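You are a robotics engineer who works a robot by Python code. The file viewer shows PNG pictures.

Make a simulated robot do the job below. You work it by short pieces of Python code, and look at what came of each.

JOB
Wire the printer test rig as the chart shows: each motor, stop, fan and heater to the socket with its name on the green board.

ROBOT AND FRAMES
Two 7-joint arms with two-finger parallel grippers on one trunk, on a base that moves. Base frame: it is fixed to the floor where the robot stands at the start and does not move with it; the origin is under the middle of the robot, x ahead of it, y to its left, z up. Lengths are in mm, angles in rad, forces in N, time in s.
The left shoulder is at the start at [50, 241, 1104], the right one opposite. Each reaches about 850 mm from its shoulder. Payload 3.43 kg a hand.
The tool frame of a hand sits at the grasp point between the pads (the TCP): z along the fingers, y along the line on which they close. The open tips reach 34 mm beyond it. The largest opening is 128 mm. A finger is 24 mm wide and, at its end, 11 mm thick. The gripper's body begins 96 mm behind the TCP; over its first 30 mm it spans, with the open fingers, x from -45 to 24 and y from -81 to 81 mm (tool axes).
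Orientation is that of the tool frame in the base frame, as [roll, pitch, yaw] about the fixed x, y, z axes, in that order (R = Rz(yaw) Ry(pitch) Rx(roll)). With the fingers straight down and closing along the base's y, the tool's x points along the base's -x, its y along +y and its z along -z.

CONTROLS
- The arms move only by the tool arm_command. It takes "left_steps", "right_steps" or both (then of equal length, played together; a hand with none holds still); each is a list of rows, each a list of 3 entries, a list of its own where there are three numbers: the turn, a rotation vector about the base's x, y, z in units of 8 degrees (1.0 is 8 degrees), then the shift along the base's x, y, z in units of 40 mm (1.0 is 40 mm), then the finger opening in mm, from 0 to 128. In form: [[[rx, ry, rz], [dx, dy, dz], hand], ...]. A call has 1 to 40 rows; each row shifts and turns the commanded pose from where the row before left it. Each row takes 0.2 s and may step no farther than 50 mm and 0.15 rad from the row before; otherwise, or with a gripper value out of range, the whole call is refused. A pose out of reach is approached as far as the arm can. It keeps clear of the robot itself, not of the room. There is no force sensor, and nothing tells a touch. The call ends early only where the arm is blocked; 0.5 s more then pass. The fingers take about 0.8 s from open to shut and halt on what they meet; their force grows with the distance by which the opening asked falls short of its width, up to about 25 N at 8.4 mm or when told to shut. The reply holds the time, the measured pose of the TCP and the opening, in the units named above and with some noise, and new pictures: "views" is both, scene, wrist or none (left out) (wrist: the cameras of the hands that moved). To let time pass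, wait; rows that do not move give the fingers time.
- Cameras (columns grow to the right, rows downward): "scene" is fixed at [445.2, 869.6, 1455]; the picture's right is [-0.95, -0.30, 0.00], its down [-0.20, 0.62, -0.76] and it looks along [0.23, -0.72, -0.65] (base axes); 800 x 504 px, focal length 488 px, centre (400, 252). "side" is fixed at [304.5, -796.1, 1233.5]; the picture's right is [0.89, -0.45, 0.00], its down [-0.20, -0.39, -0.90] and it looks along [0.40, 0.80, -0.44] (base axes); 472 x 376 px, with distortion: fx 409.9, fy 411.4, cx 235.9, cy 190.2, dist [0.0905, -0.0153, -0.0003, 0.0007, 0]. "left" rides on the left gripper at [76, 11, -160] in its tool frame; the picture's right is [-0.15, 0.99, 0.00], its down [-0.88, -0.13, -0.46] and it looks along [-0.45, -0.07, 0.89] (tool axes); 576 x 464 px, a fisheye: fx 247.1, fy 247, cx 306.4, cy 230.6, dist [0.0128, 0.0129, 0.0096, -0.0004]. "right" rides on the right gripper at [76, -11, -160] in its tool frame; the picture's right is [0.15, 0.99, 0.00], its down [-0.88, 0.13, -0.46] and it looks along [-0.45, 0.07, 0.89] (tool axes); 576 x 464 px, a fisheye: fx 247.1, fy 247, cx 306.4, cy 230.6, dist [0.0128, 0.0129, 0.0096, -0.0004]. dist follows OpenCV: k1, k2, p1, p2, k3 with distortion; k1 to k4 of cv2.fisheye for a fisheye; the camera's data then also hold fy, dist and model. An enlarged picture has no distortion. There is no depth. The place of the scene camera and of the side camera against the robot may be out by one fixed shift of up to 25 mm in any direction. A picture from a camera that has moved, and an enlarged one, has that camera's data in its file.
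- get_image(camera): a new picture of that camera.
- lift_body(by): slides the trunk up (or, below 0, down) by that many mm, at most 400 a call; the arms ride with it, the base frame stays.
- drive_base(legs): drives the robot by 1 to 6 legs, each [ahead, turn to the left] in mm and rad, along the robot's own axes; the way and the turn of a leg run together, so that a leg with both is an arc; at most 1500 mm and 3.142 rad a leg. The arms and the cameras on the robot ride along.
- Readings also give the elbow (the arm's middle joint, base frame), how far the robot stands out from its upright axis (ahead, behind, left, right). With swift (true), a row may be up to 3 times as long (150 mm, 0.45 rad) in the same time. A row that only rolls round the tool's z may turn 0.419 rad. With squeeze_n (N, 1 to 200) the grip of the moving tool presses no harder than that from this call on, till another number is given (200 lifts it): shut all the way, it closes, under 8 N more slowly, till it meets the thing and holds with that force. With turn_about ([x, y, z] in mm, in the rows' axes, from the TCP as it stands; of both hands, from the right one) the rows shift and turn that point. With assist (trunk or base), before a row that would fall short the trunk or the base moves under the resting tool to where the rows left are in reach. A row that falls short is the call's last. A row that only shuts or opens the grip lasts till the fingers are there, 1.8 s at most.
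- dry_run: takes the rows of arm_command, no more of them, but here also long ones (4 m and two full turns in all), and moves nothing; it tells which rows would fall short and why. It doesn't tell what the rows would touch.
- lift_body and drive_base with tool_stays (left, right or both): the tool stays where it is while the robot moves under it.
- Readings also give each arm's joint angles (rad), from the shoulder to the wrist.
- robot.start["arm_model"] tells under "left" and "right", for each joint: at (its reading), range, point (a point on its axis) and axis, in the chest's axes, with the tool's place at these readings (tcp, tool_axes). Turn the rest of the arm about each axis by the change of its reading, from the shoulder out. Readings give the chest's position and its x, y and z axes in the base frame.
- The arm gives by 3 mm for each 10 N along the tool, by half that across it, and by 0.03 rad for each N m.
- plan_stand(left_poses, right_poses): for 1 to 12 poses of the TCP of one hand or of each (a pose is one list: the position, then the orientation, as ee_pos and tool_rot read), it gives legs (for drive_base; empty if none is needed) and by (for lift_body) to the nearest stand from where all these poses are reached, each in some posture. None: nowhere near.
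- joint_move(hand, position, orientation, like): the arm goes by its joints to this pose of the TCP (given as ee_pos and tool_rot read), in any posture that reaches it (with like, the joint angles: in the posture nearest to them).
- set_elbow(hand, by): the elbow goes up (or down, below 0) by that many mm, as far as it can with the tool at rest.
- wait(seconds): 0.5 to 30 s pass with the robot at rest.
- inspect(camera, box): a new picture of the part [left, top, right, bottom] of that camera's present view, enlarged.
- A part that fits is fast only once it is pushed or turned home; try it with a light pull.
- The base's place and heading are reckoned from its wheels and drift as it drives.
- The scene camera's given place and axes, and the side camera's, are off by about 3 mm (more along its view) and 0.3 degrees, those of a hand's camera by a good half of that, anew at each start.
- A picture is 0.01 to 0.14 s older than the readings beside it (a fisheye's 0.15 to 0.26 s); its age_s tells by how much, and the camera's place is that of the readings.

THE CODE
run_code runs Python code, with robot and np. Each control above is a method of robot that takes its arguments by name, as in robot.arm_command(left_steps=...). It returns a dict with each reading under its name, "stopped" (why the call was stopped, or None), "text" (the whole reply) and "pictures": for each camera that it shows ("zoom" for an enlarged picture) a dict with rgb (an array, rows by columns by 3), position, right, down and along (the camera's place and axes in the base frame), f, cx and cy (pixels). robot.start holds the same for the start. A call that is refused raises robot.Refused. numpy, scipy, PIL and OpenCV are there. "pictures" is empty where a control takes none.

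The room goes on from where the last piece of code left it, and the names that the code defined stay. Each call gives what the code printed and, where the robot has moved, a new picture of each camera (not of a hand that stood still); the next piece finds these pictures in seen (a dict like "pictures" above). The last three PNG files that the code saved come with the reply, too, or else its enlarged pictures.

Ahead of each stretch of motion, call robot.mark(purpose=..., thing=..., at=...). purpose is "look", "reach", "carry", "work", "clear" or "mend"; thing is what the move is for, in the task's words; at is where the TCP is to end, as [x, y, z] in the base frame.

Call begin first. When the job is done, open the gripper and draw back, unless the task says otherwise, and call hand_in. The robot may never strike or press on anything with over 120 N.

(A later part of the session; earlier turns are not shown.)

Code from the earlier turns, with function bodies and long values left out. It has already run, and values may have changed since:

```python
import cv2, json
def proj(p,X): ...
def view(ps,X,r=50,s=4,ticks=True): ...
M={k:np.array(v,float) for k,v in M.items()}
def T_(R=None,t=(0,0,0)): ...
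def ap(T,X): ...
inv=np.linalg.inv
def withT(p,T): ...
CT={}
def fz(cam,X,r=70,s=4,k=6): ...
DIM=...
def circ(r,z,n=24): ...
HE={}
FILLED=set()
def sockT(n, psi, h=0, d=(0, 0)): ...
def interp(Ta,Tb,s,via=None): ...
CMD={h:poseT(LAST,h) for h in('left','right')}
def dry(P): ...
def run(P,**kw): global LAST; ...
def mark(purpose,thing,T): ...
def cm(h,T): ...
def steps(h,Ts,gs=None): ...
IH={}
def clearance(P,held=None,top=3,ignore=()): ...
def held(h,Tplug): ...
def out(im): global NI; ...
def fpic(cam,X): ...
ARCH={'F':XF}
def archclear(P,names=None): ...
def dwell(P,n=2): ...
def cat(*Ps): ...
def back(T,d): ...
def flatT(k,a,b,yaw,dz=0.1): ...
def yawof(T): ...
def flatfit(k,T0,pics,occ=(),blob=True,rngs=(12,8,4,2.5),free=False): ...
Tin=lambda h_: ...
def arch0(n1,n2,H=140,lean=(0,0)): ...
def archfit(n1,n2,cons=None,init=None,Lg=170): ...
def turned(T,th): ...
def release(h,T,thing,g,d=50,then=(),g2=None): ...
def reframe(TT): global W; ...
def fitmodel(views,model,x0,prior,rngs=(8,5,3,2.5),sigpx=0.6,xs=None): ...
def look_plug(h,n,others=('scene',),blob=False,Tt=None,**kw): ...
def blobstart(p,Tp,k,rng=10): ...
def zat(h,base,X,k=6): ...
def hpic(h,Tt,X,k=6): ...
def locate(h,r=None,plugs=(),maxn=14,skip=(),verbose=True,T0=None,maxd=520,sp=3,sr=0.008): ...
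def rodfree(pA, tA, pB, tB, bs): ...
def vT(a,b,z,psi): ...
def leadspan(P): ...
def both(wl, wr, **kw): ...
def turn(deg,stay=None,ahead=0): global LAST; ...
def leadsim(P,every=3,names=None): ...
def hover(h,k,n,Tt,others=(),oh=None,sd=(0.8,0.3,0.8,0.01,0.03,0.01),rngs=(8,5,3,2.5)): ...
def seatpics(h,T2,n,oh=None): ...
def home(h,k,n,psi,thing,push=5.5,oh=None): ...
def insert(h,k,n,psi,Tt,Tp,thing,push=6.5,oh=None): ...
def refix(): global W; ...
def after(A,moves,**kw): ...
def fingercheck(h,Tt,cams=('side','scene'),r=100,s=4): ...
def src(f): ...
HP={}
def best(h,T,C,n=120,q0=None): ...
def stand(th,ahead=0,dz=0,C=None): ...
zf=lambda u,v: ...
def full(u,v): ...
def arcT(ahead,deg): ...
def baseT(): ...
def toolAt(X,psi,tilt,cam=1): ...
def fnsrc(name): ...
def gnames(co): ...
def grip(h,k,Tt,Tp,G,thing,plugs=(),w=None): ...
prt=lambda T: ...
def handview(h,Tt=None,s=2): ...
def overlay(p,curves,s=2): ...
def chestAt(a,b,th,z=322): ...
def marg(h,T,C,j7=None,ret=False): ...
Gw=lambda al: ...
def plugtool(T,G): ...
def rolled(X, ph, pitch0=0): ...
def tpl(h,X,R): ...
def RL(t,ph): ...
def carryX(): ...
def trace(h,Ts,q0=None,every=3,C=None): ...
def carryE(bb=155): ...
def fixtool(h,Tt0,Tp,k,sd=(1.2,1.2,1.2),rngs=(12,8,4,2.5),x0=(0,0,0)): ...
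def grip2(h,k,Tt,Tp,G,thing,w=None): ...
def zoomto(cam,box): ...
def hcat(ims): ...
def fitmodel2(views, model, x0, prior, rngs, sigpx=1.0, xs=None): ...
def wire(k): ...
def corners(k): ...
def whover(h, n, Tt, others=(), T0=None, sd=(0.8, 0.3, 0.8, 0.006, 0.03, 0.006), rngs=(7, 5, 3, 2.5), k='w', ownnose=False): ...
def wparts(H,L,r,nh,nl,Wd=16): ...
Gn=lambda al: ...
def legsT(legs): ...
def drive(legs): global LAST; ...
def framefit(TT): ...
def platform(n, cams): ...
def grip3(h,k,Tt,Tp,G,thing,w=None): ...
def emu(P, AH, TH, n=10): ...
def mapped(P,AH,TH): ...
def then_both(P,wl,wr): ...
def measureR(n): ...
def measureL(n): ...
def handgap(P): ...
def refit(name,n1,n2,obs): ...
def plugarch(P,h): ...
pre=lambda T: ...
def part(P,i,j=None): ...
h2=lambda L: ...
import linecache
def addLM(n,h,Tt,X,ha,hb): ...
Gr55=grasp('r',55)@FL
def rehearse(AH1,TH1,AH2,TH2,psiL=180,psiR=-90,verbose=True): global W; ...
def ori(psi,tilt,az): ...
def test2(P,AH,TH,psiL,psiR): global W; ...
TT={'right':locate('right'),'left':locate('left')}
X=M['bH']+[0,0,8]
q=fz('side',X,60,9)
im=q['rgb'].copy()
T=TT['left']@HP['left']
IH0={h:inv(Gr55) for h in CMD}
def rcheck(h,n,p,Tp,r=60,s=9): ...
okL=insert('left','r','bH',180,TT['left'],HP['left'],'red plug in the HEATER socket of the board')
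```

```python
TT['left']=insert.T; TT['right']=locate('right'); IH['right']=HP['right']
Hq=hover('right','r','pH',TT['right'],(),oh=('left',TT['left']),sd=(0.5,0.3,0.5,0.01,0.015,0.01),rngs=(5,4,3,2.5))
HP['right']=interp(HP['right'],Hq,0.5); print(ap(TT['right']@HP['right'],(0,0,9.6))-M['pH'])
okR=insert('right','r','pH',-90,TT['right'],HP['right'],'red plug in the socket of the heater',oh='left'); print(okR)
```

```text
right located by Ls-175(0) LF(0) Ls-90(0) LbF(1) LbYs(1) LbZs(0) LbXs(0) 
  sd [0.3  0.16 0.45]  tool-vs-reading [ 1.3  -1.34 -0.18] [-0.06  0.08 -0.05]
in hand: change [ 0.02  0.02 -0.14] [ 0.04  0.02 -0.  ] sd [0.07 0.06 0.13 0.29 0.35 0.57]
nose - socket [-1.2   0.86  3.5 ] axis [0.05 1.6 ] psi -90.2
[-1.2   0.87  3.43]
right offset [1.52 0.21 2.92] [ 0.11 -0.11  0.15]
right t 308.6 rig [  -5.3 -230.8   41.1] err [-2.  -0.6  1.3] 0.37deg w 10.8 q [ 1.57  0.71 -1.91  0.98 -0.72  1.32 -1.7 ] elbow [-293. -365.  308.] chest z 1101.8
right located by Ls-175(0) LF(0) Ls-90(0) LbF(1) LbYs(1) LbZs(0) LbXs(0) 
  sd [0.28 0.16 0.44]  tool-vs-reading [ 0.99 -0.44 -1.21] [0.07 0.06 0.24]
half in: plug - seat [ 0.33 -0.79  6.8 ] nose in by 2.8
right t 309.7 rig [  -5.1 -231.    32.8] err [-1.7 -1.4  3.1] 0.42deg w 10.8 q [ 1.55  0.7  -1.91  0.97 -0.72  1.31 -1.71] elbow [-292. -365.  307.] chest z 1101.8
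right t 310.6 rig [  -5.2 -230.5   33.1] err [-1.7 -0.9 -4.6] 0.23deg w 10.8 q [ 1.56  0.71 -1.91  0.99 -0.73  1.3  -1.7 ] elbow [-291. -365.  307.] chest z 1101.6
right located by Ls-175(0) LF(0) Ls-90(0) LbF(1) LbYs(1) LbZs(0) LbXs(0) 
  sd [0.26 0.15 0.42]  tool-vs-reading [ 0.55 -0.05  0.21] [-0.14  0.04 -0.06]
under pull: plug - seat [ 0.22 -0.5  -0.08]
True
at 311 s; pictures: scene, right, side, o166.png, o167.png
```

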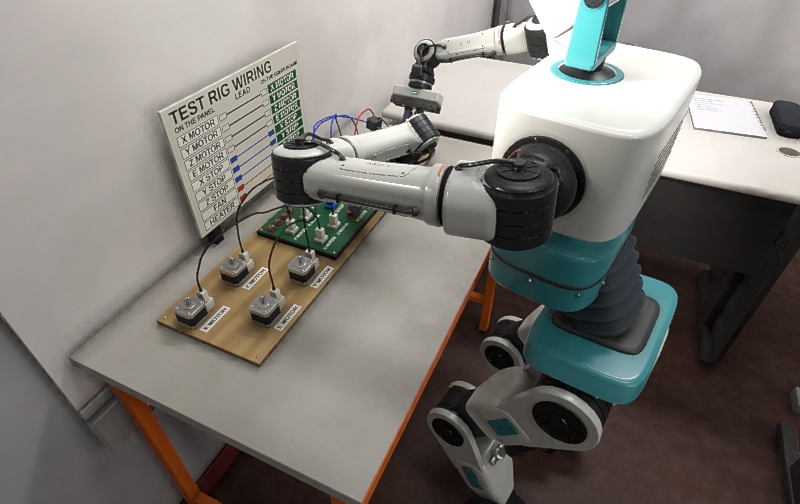

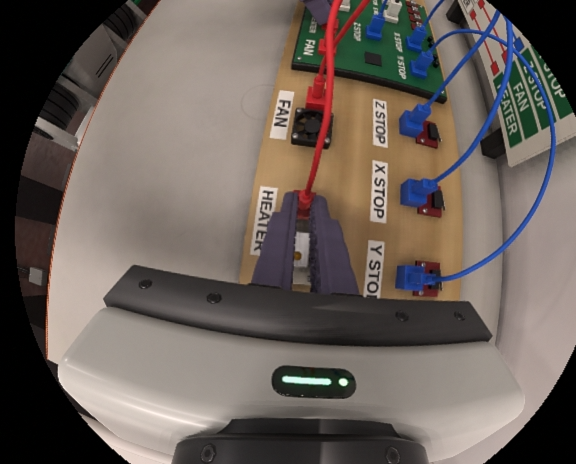

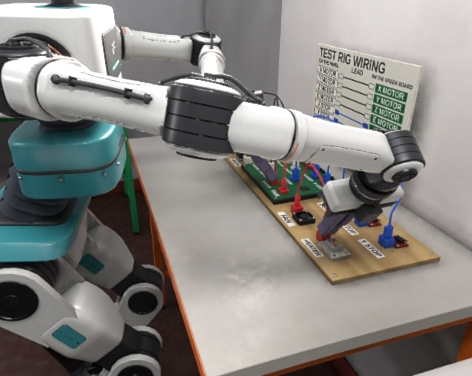

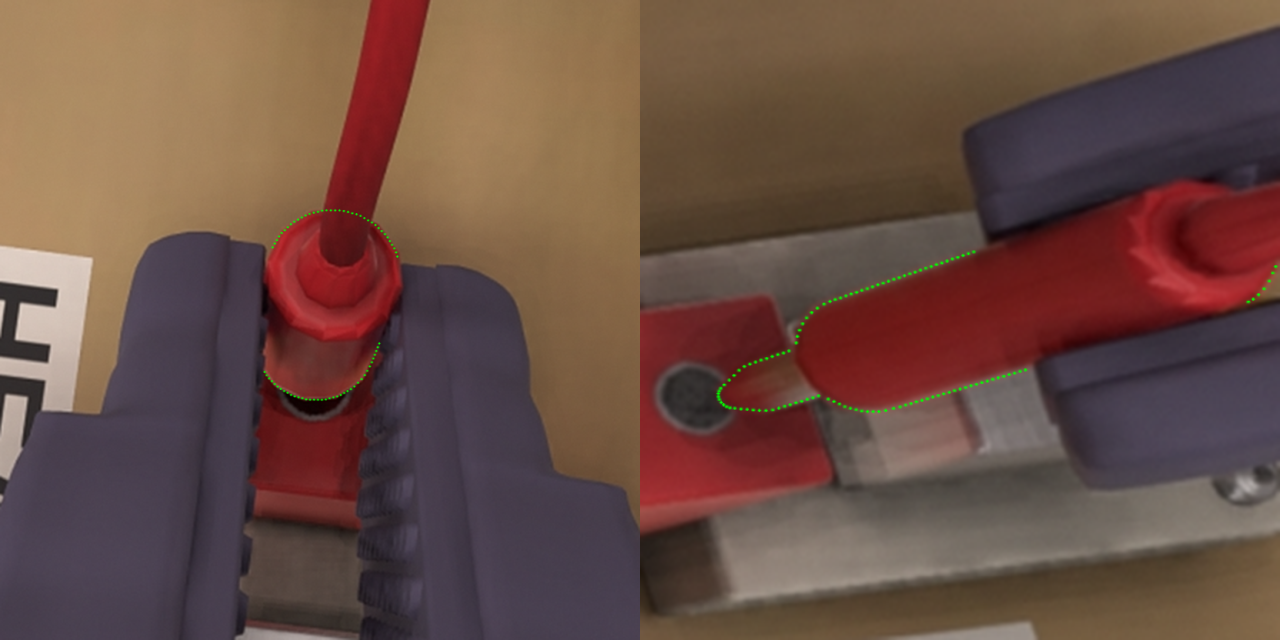

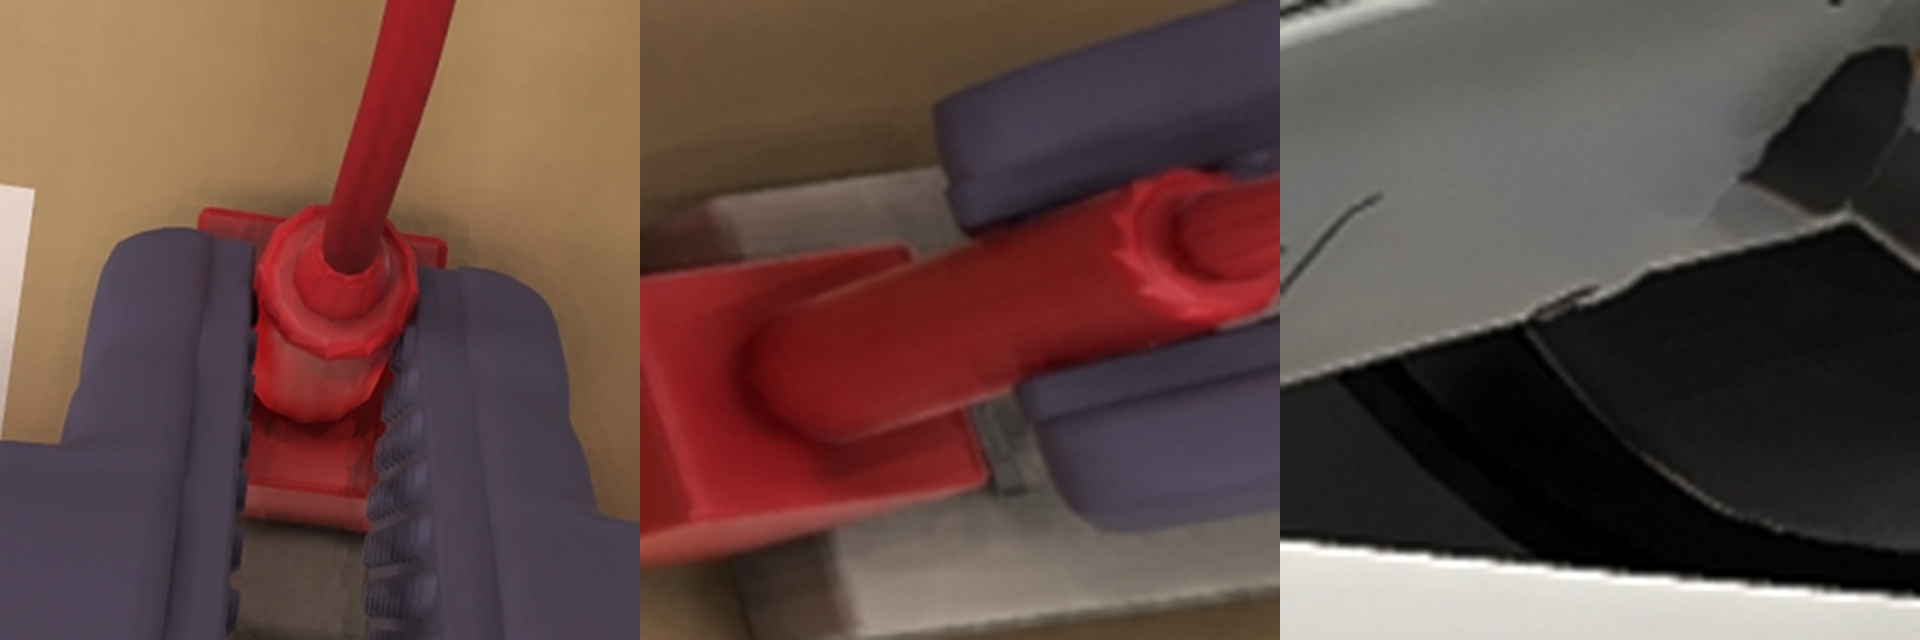

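```python
TT['right']=insert.T; TT['left']=locate('left',verbose=False)
for h,n,oth,oh in(('right','pH',(),('left',TT['left'])),('left','bH',('side',),None)):
    Hq=hover(h,'r',n,TT[h],oth,oh=oh,sd=(0.5,0.3,1.5,0.01,0.015,0.01),rngs=(6,4,3,2.5)); print(n,'front face over socket',(TT[h]@Hq)[:3,3]-M[n])
```

```text
in hand: change [-0.06  0.05 -0.25] [-0.47 -1.28  0.02] sd [0.1  0.07 0.26 0.34 0.38 0.57]
nose - socket [-0.05  0.09 -9.43] axis [-0.54  1.09] psi -90.0
pH front face over socket [ 0.04 -0.1   0.17]
in hand: change [ 0.2  -0.05 -0.8 ] [-0.1   0.09  0.  ] sd [0.16 0.09 0.51 0.38 0.41 0.57]
nose - socket [-0.35 -0.   -8.73] axis [-0.3   0.34] psi -179.7
bH front face over socket [-0.3  -0.06  0.87]
at 311 s; pictures: o168.png, o169.png
```

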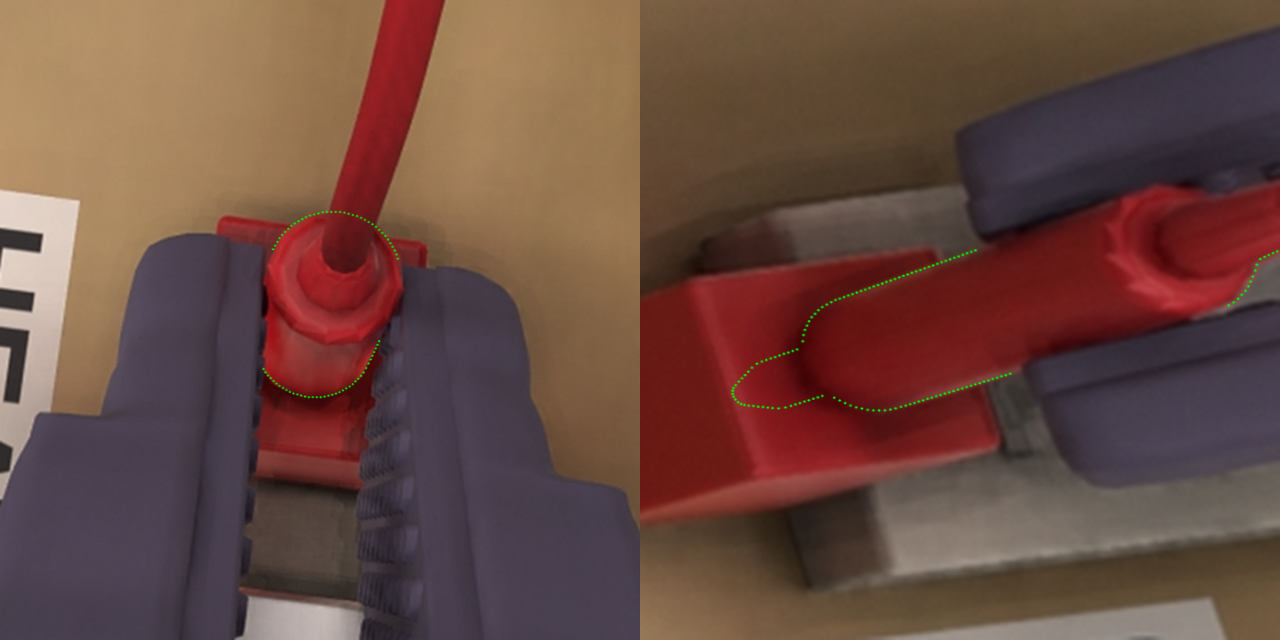

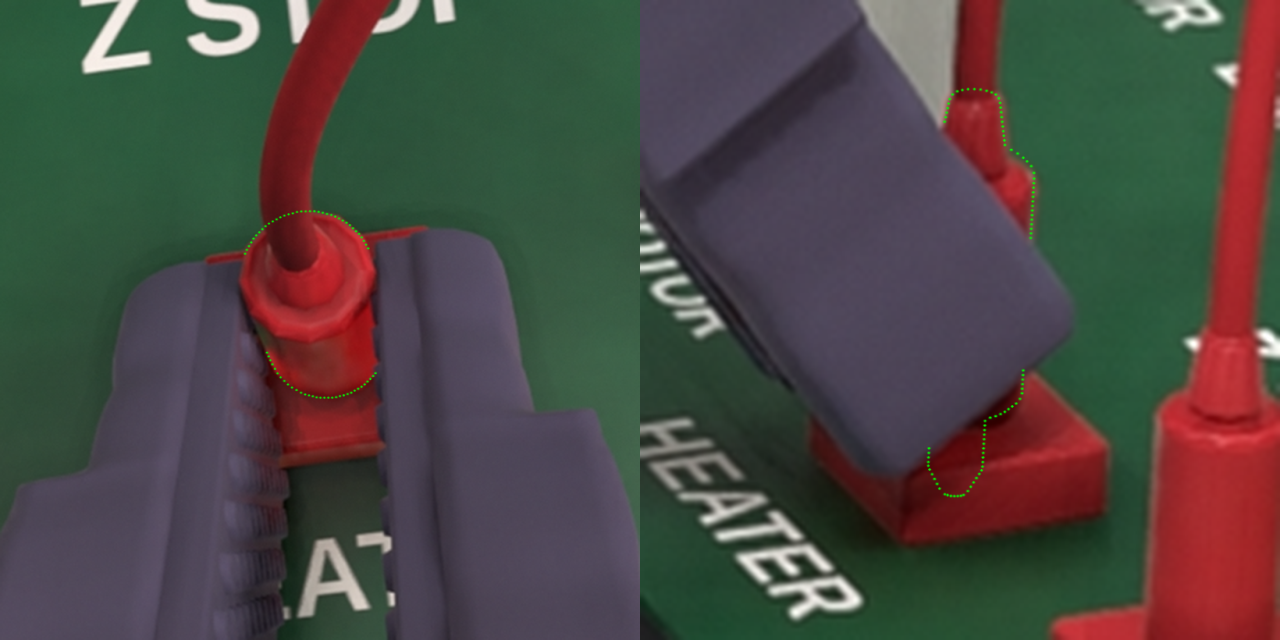

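```python
ARCH['H']=archfit('bH','pH')
SL=held('left',sockT('bH',180,-0.3)); SR=held('right',sockT('pH',-90,-1.5))
A={**steps('left',[SL,SL],[0,20]),**steps('right',[SR,SR],[0,20])}
FL_=toolAt((-140,135,145),180,18); FR_=toolAt((-150,-265,140),-115,18)
B=after(A,{'left':dict(w=[cm('left',back(SL,50)),FL_],g=[20,40],vmax=34),'right':dict(w=[cm('right',back(SR,50)),FR_],g=[20,40],vmax=34)})
P=dwell(cat(A,B),1); archclear(P); clearance(P); t=dry(P); assert 'every row' in t
mark('clear','red lead for the HEATER',FL_)
r=run(P)
```

```text
near arches {('l', 'H', 'fing'): (7, 0), ('l', 'F', 'fing'): (29, 2), ('r', 'H', 'fing'): (6, 0)}
clearance {'l body': (108.0, 'plug bF', 0), 'l cam': (162.2, 'plug bH', 1), 'l wrist': (177.7, 'table', 0), 'l fing': (-0.7, 'plug bH', 0), 'r body': (80.9, 'plug pYs', 1), 'r cam': (162.9, 'plug pH', 0), 'r wrist': (162.2, 'plug pYs', 0), 'r fing': (-2.5, 'plug pH', 0)}
  between hands 214
rows 12 | every row is in reach
left t 313.7 rig [-140.1  134.9  145.8] err [-0.1 -0.1  0.8] 0.14deg w 39.5 q [ 1.66  0.51 -1.47  2.3  -1.71  1.75  1.96] elbow [-109.  420.  352.] chest z 1105.8
right t 313.7 rig [-151.3 -266.6  138.6] err [-1.5 -1.4 -1.4] 0.30deg w 39.7 q [ 2.09  1.29 -2.04  1.95 -1.22  1.31 -0.73] elbow [-460. -441.  368.] chest z 1105.8
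at 314 s; pictures: scene, right, left, side
```

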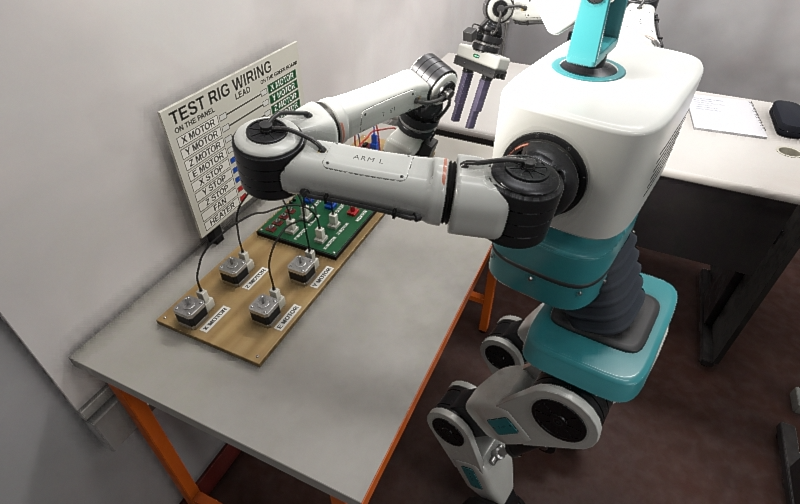

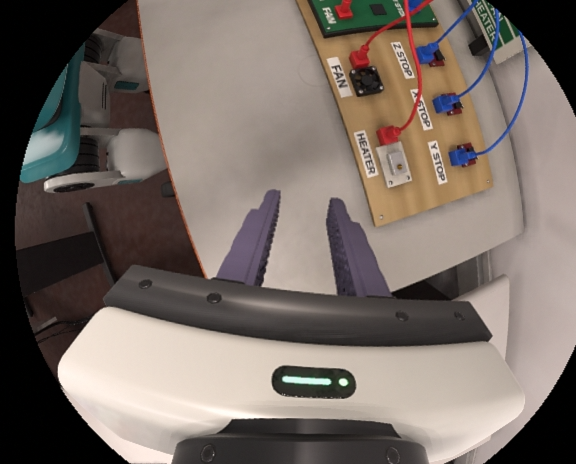

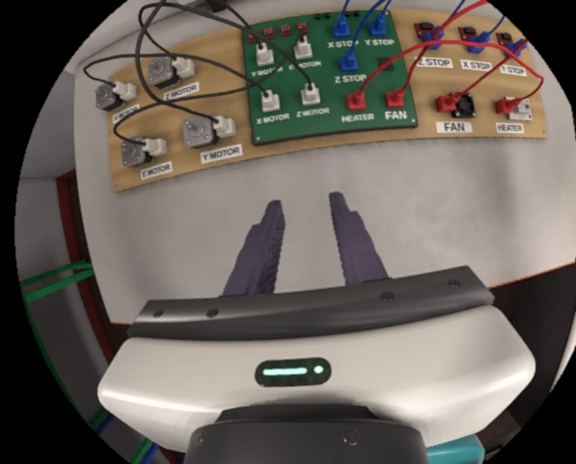

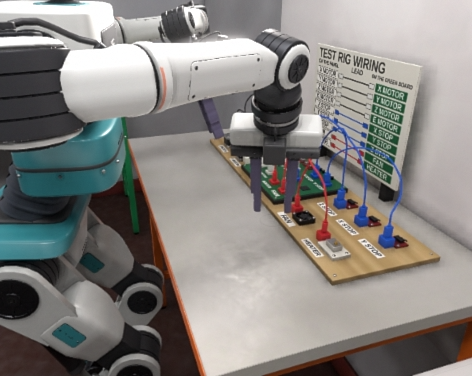

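```python
TT={h:locate(h) for h in CMD}
kind=lambda n:'w' if n[-1]=='m' else 'b' if n[-1]=='s' else 'r'
def seatim(n,p,size=330,rmm=26):
    k=kind(n); T=sockT(n,-90,0); X=M[n]+[0,0,10]; r=int(rmm*p['f']/((X-p['position'])@p['along'])); q=view([p],X,r,max(1,int(np.ceil(size/r/2)))); im=q['rgb'].copy()
    d=DIM[k]; pts=np.array([(a*d['H']/2,b*d['W']/2,z) for a in(-1,1) for b in(-1,1) for z in(0,-24)]) if k!='r' else np.vstack([circ(5.85,-24,8),circ(5.85,0,8)])
    for u,v in proj(q,ap(T,pts)): cv2.circle(im,(int(u*16-8),int(v*16-8)),int(28*im.shape[0]/size),(0,255,0),-1,cv2.LINE_AA,4)
    im=cv2.resize(im,(size,size),interpolation=cv2.INTER_AREA); cv2.putText(im,n,(4,22),cv2.FONT_HERSHEY_SIMPLEX,.7,(255,255,0),2); return im
N1=['pXm','pYm','pZm','pEm','bXm','bYm','bZm','bEm']; N2=['bXs','bYs','bZs','bF','bH','pXs','pYs','pZs','pF','pH']
out(np.vstack([np.hstack([seatim(n,hpic('left',TT['left'],M[n]+[0,0,10]),480) for n in N1[i:i+4]]) for i in(0,4)]))
out(np.vstack([np.hstack([seatim(n,fpic('scene',M[n]+[0,0,10]),480) for n in N1[i:i+4]]) for i in(0,4)]))
out(np.vstack([np.hstack([seatim(n,hpic('left',TT['left'],M[n]+[0,0,10]),390) for n in N2[:5]]),np.hstack([seatim(n,fpic('side',M[n]+[0,0,10]),390) for n in N2[5:]]),np.hstack([seatim(n,fpic('side',M[n]+[0,0,10]),390) for n in N2[:5]])]))
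```

```text
left located by LbZm(0) LbH(0) LbXm(0) LbF(1) LbZs(0) LbEm(0) Lm260(0) LbYm(0) LbXs(0) LbYs(0) LF(0) Lm380(0) Lm320(0) 
  sd [0.27 0.25 0.3 ]  tool-vs-reading [-0.16  0.25 -1.07] [ 0.1  -0.12  0.21]
right located by LH(0) LF(0) Ls-260(0) Ls-90(0) 
  sd [0.55 0.64 0.88]  tool-vs-reading [ 0.02 -0.41 -0.28] [ 0.28 -0.24  0.05]
at 314 s; pictures: o170.png, o171.png, o172.png
```

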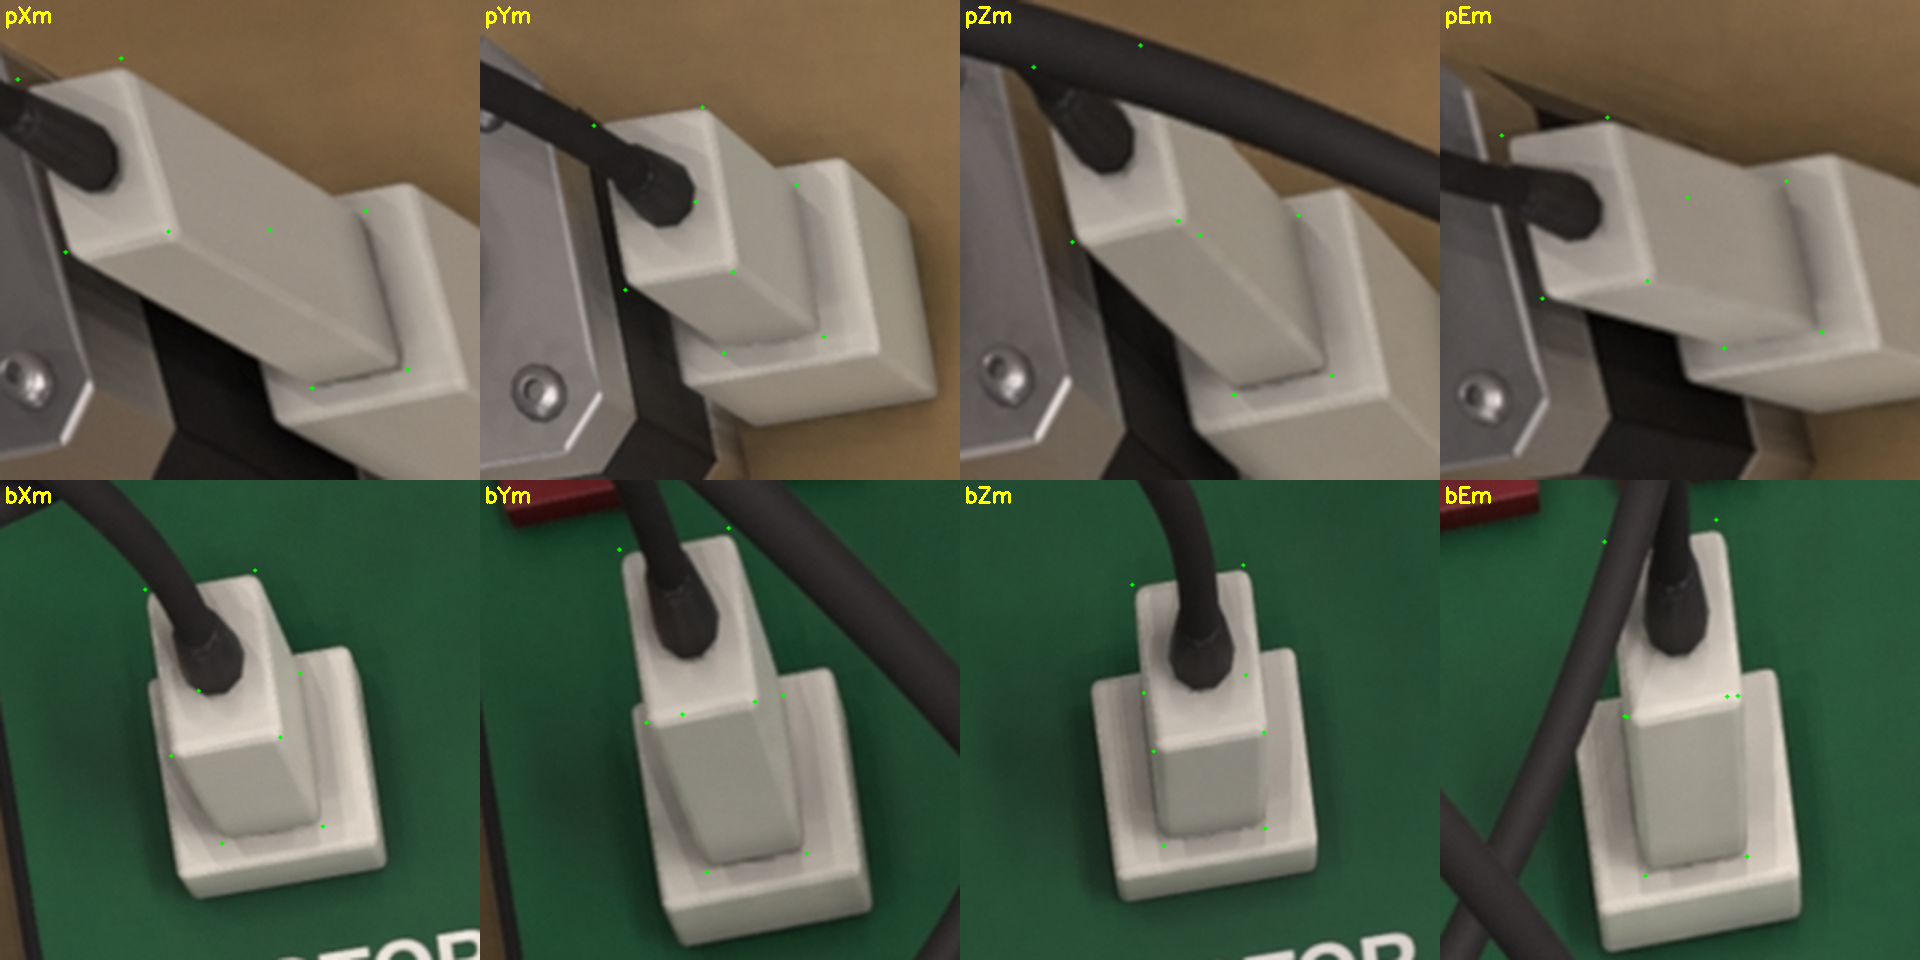

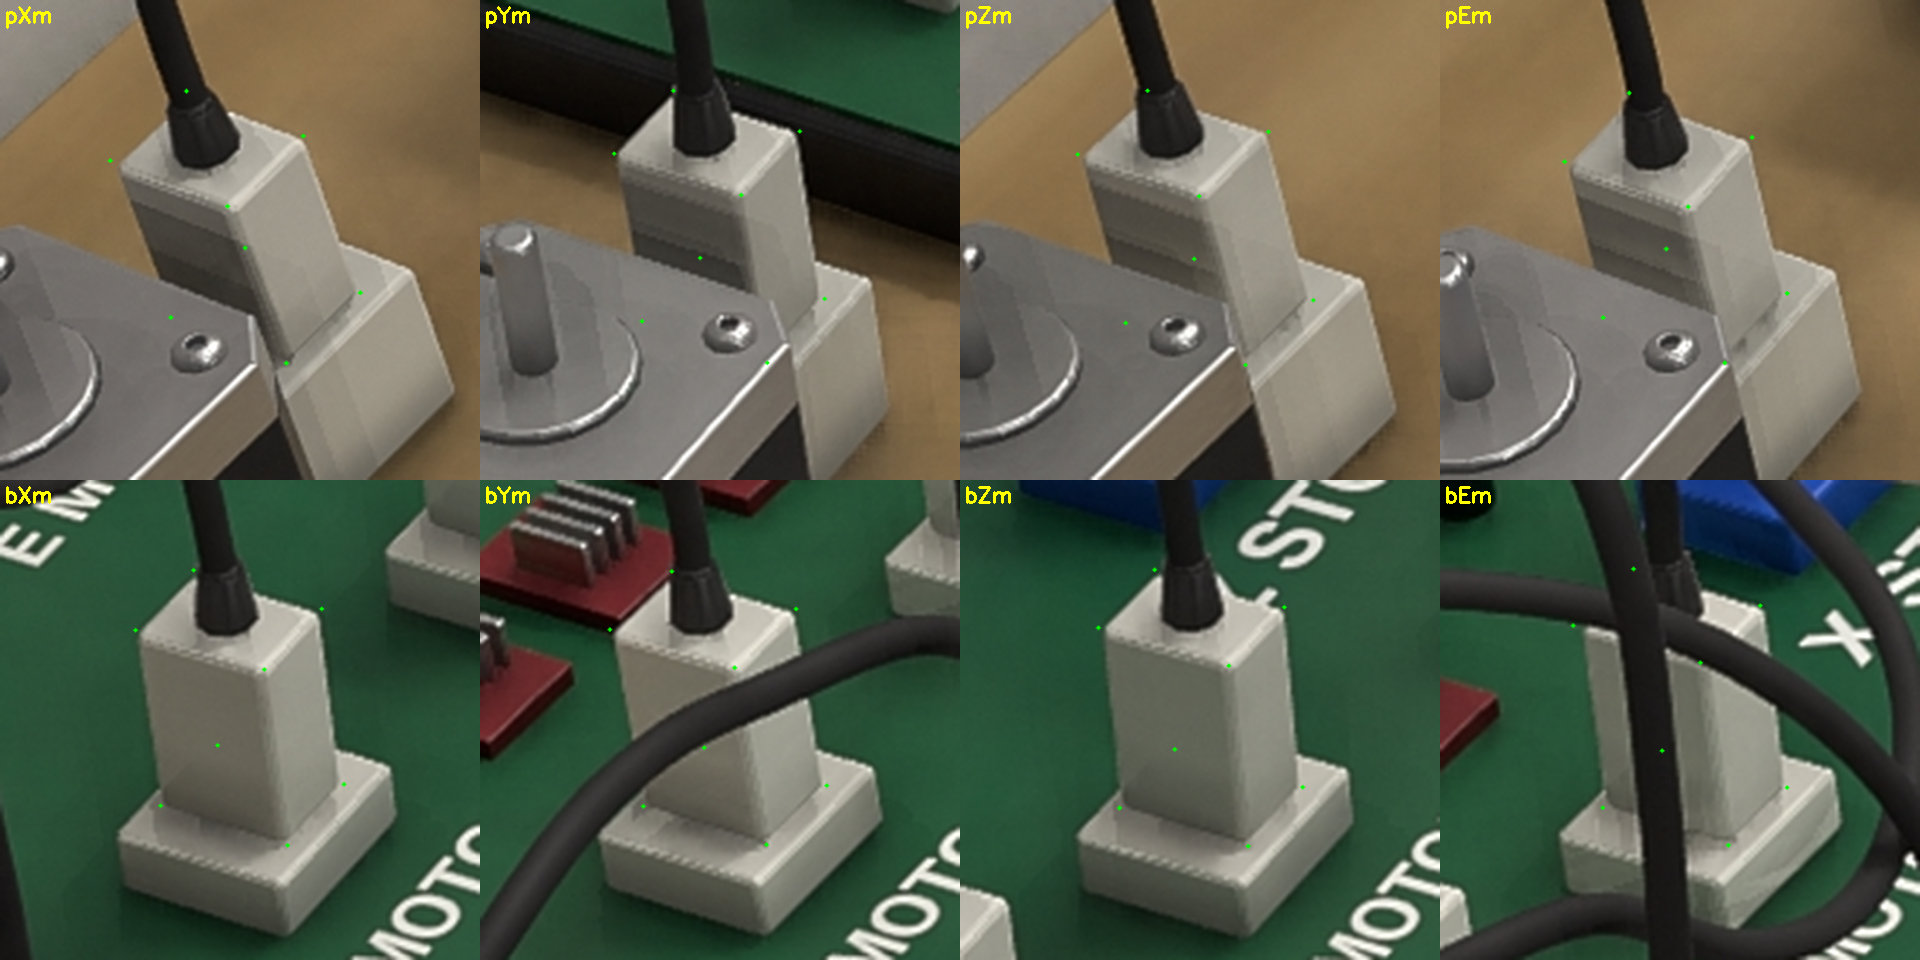

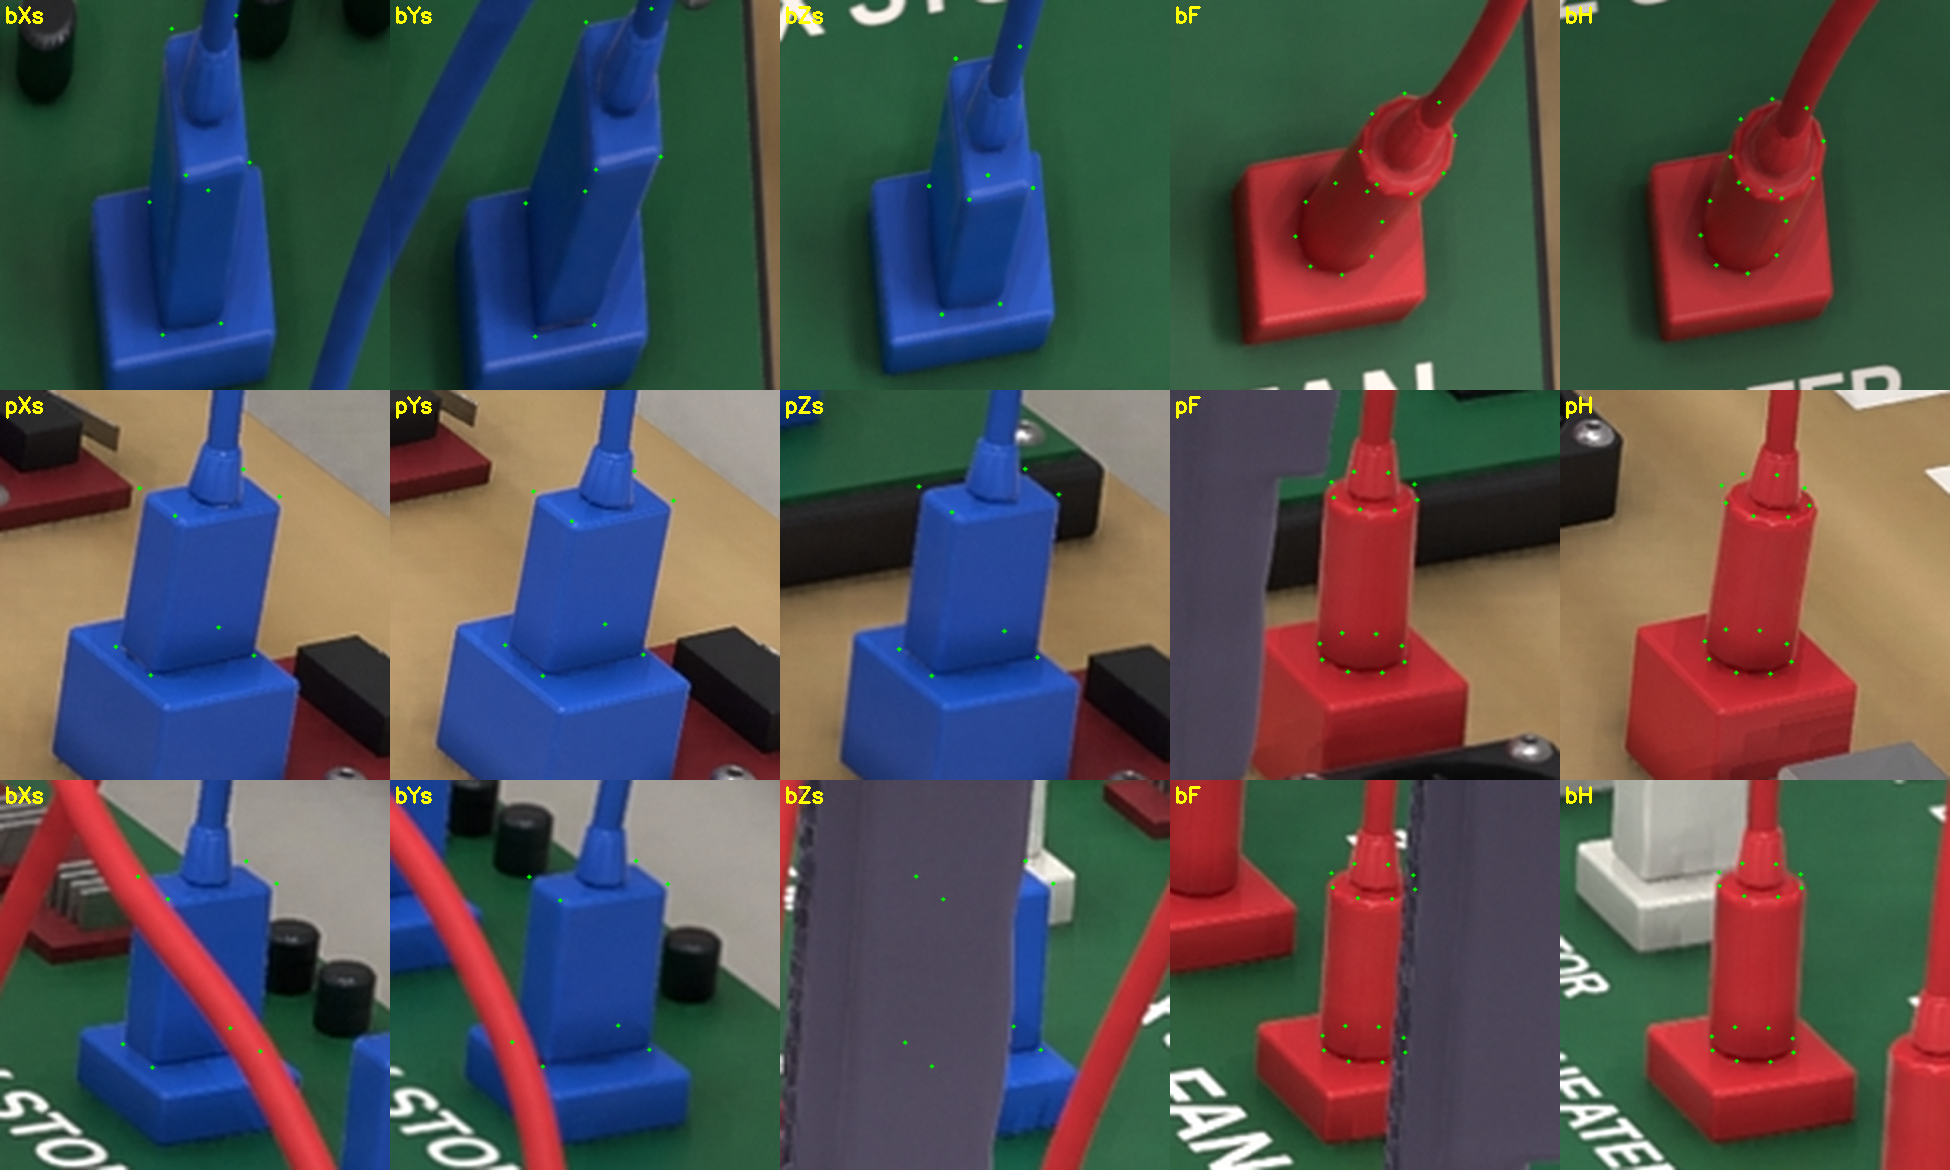

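```python
out(cv2.resize(zoomto('side',[265,30,455,290]),None,fx=2.5,fy=2.5,interpolation=cv2.INTER_CUBIC))
out(hcat([cv2.resize(zoomto('left',[70,0,330,200]),None,fx=1.7,fy=1.7,interpolation=cv2.INTER_CUBIC),cv2.resize(zoomto('left',[300,0,560,200]),None,fx=1.7,fy=1.7,interpolation=cv2.INTER_CUBIC)]))
out(cv2.resize(zoomto('scene',[145,170,405,370]),None,fx=2,fy=2,interpolation=cv2.INTER_CUBIC))
print(sorted(FILLED),len(FILLED))
```

```text
['bEm', 'bF', 'bH', 'bXm', 'bXs', 'bYm', 'bYs', 'bZm', 'bZs', 'pEm', 'pF', 'pH', 'pXm', 'pXs', 'pYm', 'pYs', 'pZm', 'pZs'] 18
at 314 s; pictures: o173.png, o174.png, o175.png
```

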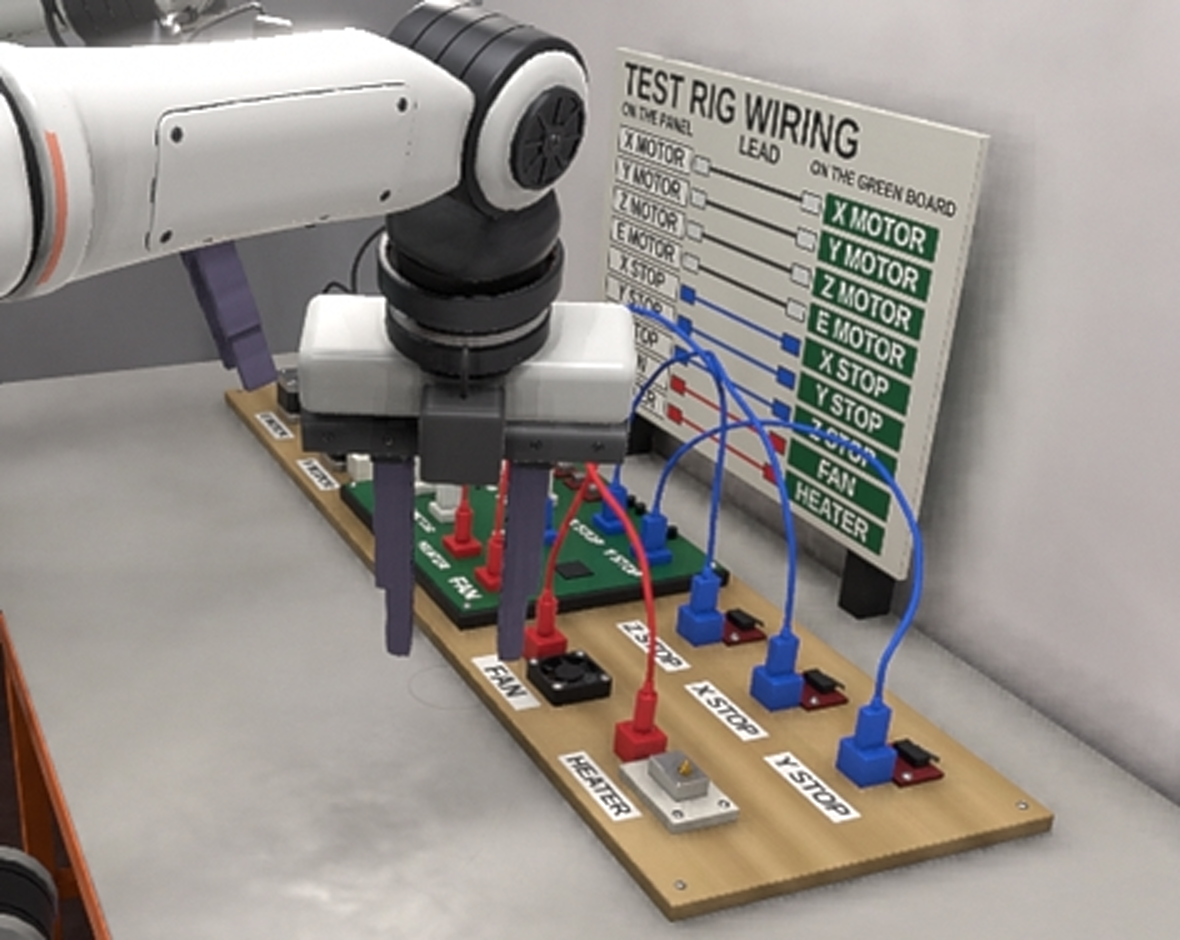

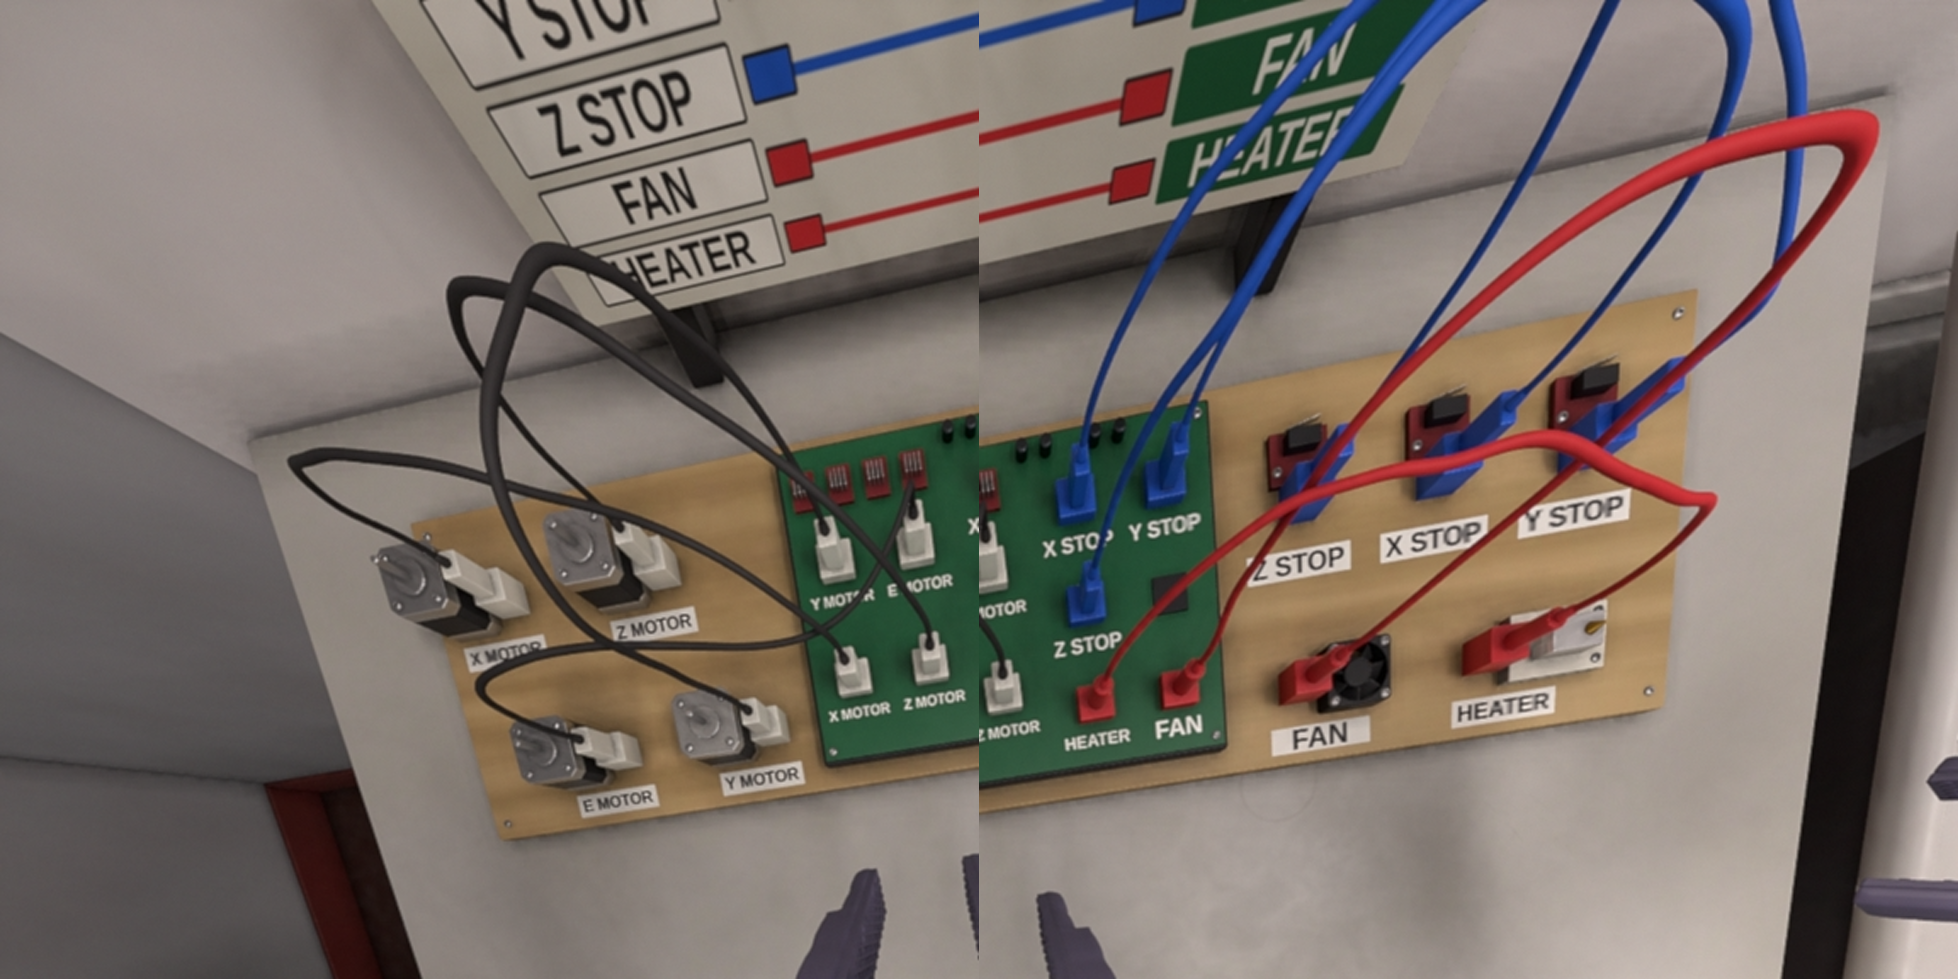

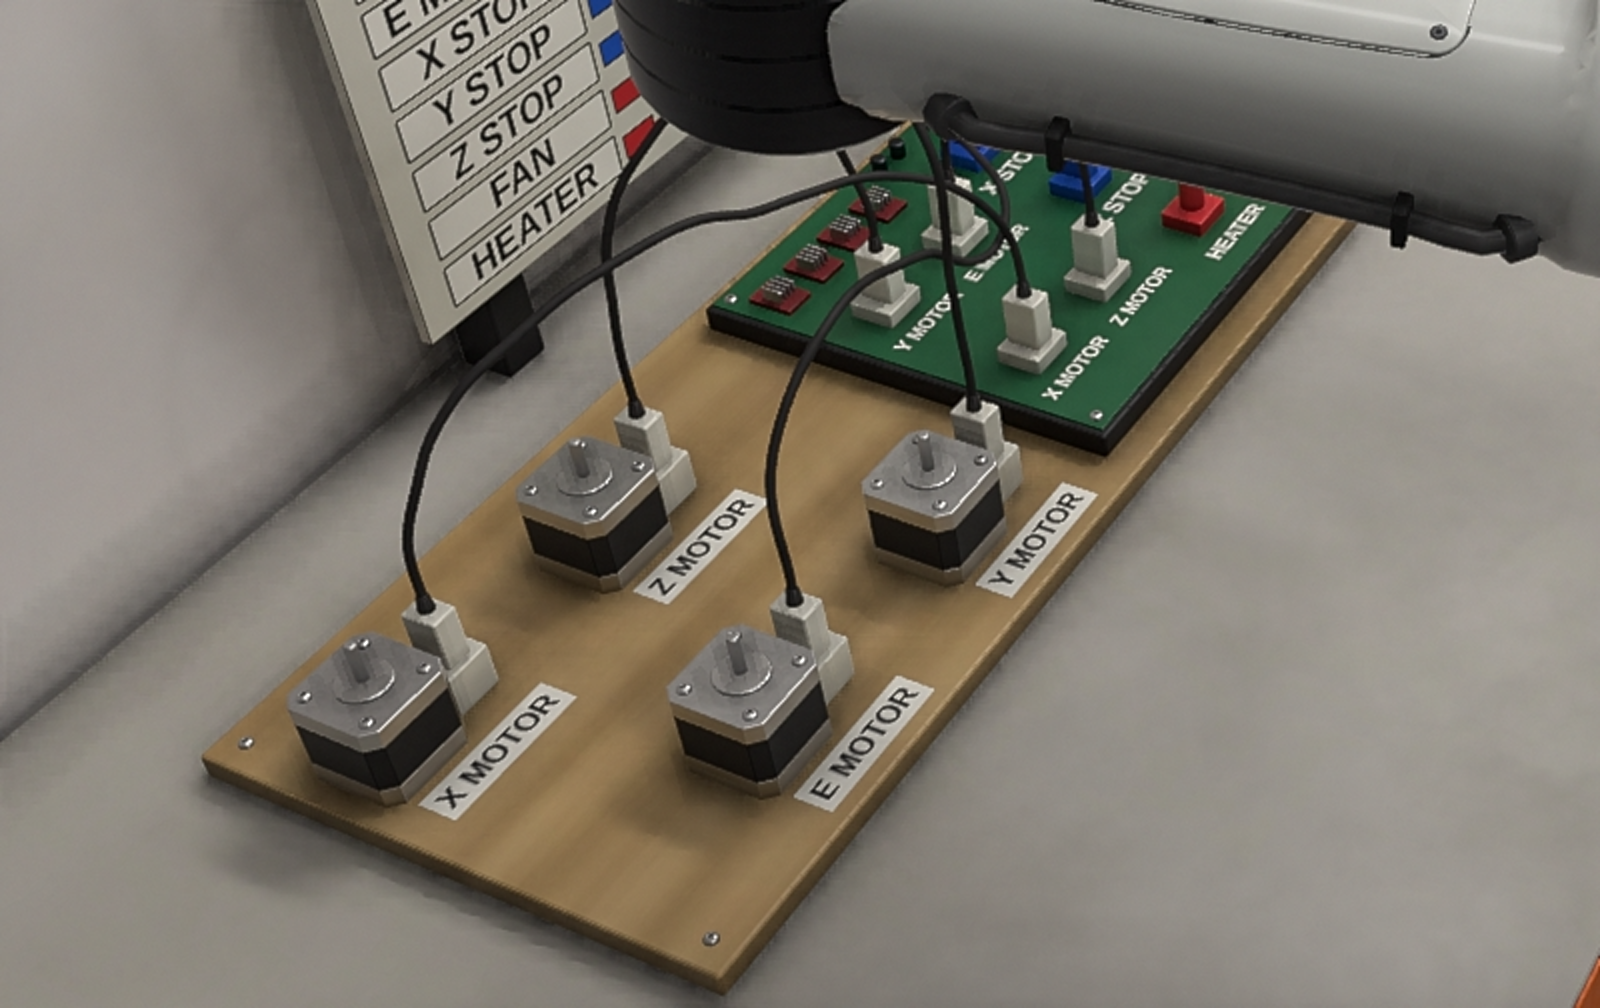

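```python
pz=withT(robot.inspect(camera='side',box=[318,105,388,175])['pictures']['zoom'],CT['side'])
im=cv2.resize(pz['rgb'],None,fx=2.4,fy=2.4,interpolation=cv2.INTER_CUBIC); im2=im.copy()
for n,c in(('Zs',(0,255,0)),('Xs',(255,255,0))):
    for u,v in proj(pz,ARCH[n]): cv2.circle(im2,(int(u*2.4),int(v*2.4)),4,c,-1)
out(hcat([im,im2]))
pr=withT(robot.inspect(camera='right',box=[400,0,560,130])['pictures']['zoom'],TT['right']@HE['right'])
im=cv2.resize(pr['rgb'],None,fx=1.7,fy=1.7,interpolation=cv2.INTER_CUBIC); im2=im.copy()
for n,c in(('Zs',(0,255,0)),('Xs',(255,255,0))):
    for u,v in proj(pr,ARCH[n]): cv2.circle(im2,(int(u*1.7),int(v*1.7)),4,c,-1)
out(hcat([im,im2]))
print({n:M[n].tolist() for n in('pZs','pXs','pYs','bZs','bXs','bYs')})
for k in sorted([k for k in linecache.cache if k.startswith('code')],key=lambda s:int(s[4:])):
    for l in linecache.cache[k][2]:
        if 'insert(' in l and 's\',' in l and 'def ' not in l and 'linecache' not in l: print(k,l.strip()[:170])
```

```text
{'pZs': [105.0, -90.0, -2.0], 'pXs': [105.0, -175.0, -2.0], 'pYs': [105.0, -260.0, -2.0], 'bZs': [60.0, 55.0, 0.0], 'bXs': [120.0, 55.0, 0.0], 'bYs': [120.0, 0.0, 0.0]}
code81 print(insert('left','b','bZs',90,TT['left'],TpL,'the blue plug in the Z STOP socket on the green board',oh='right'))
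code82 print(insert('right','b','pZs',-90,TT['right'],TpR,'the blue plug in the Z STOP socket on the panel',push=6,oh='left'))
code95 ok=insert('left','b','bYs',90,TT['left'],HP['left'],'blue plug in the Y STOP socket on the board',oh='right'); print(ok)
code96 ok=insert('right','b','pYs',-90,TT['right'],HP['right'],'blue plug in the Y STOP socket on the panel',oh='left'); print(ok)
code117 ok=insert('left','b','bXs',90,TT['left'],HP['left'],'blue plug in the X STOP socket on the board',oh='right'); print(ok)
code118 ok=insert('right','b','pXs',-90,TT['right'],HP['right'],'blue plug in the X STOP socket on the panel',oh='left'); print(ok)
at 314 s; pictures: o177.png
```

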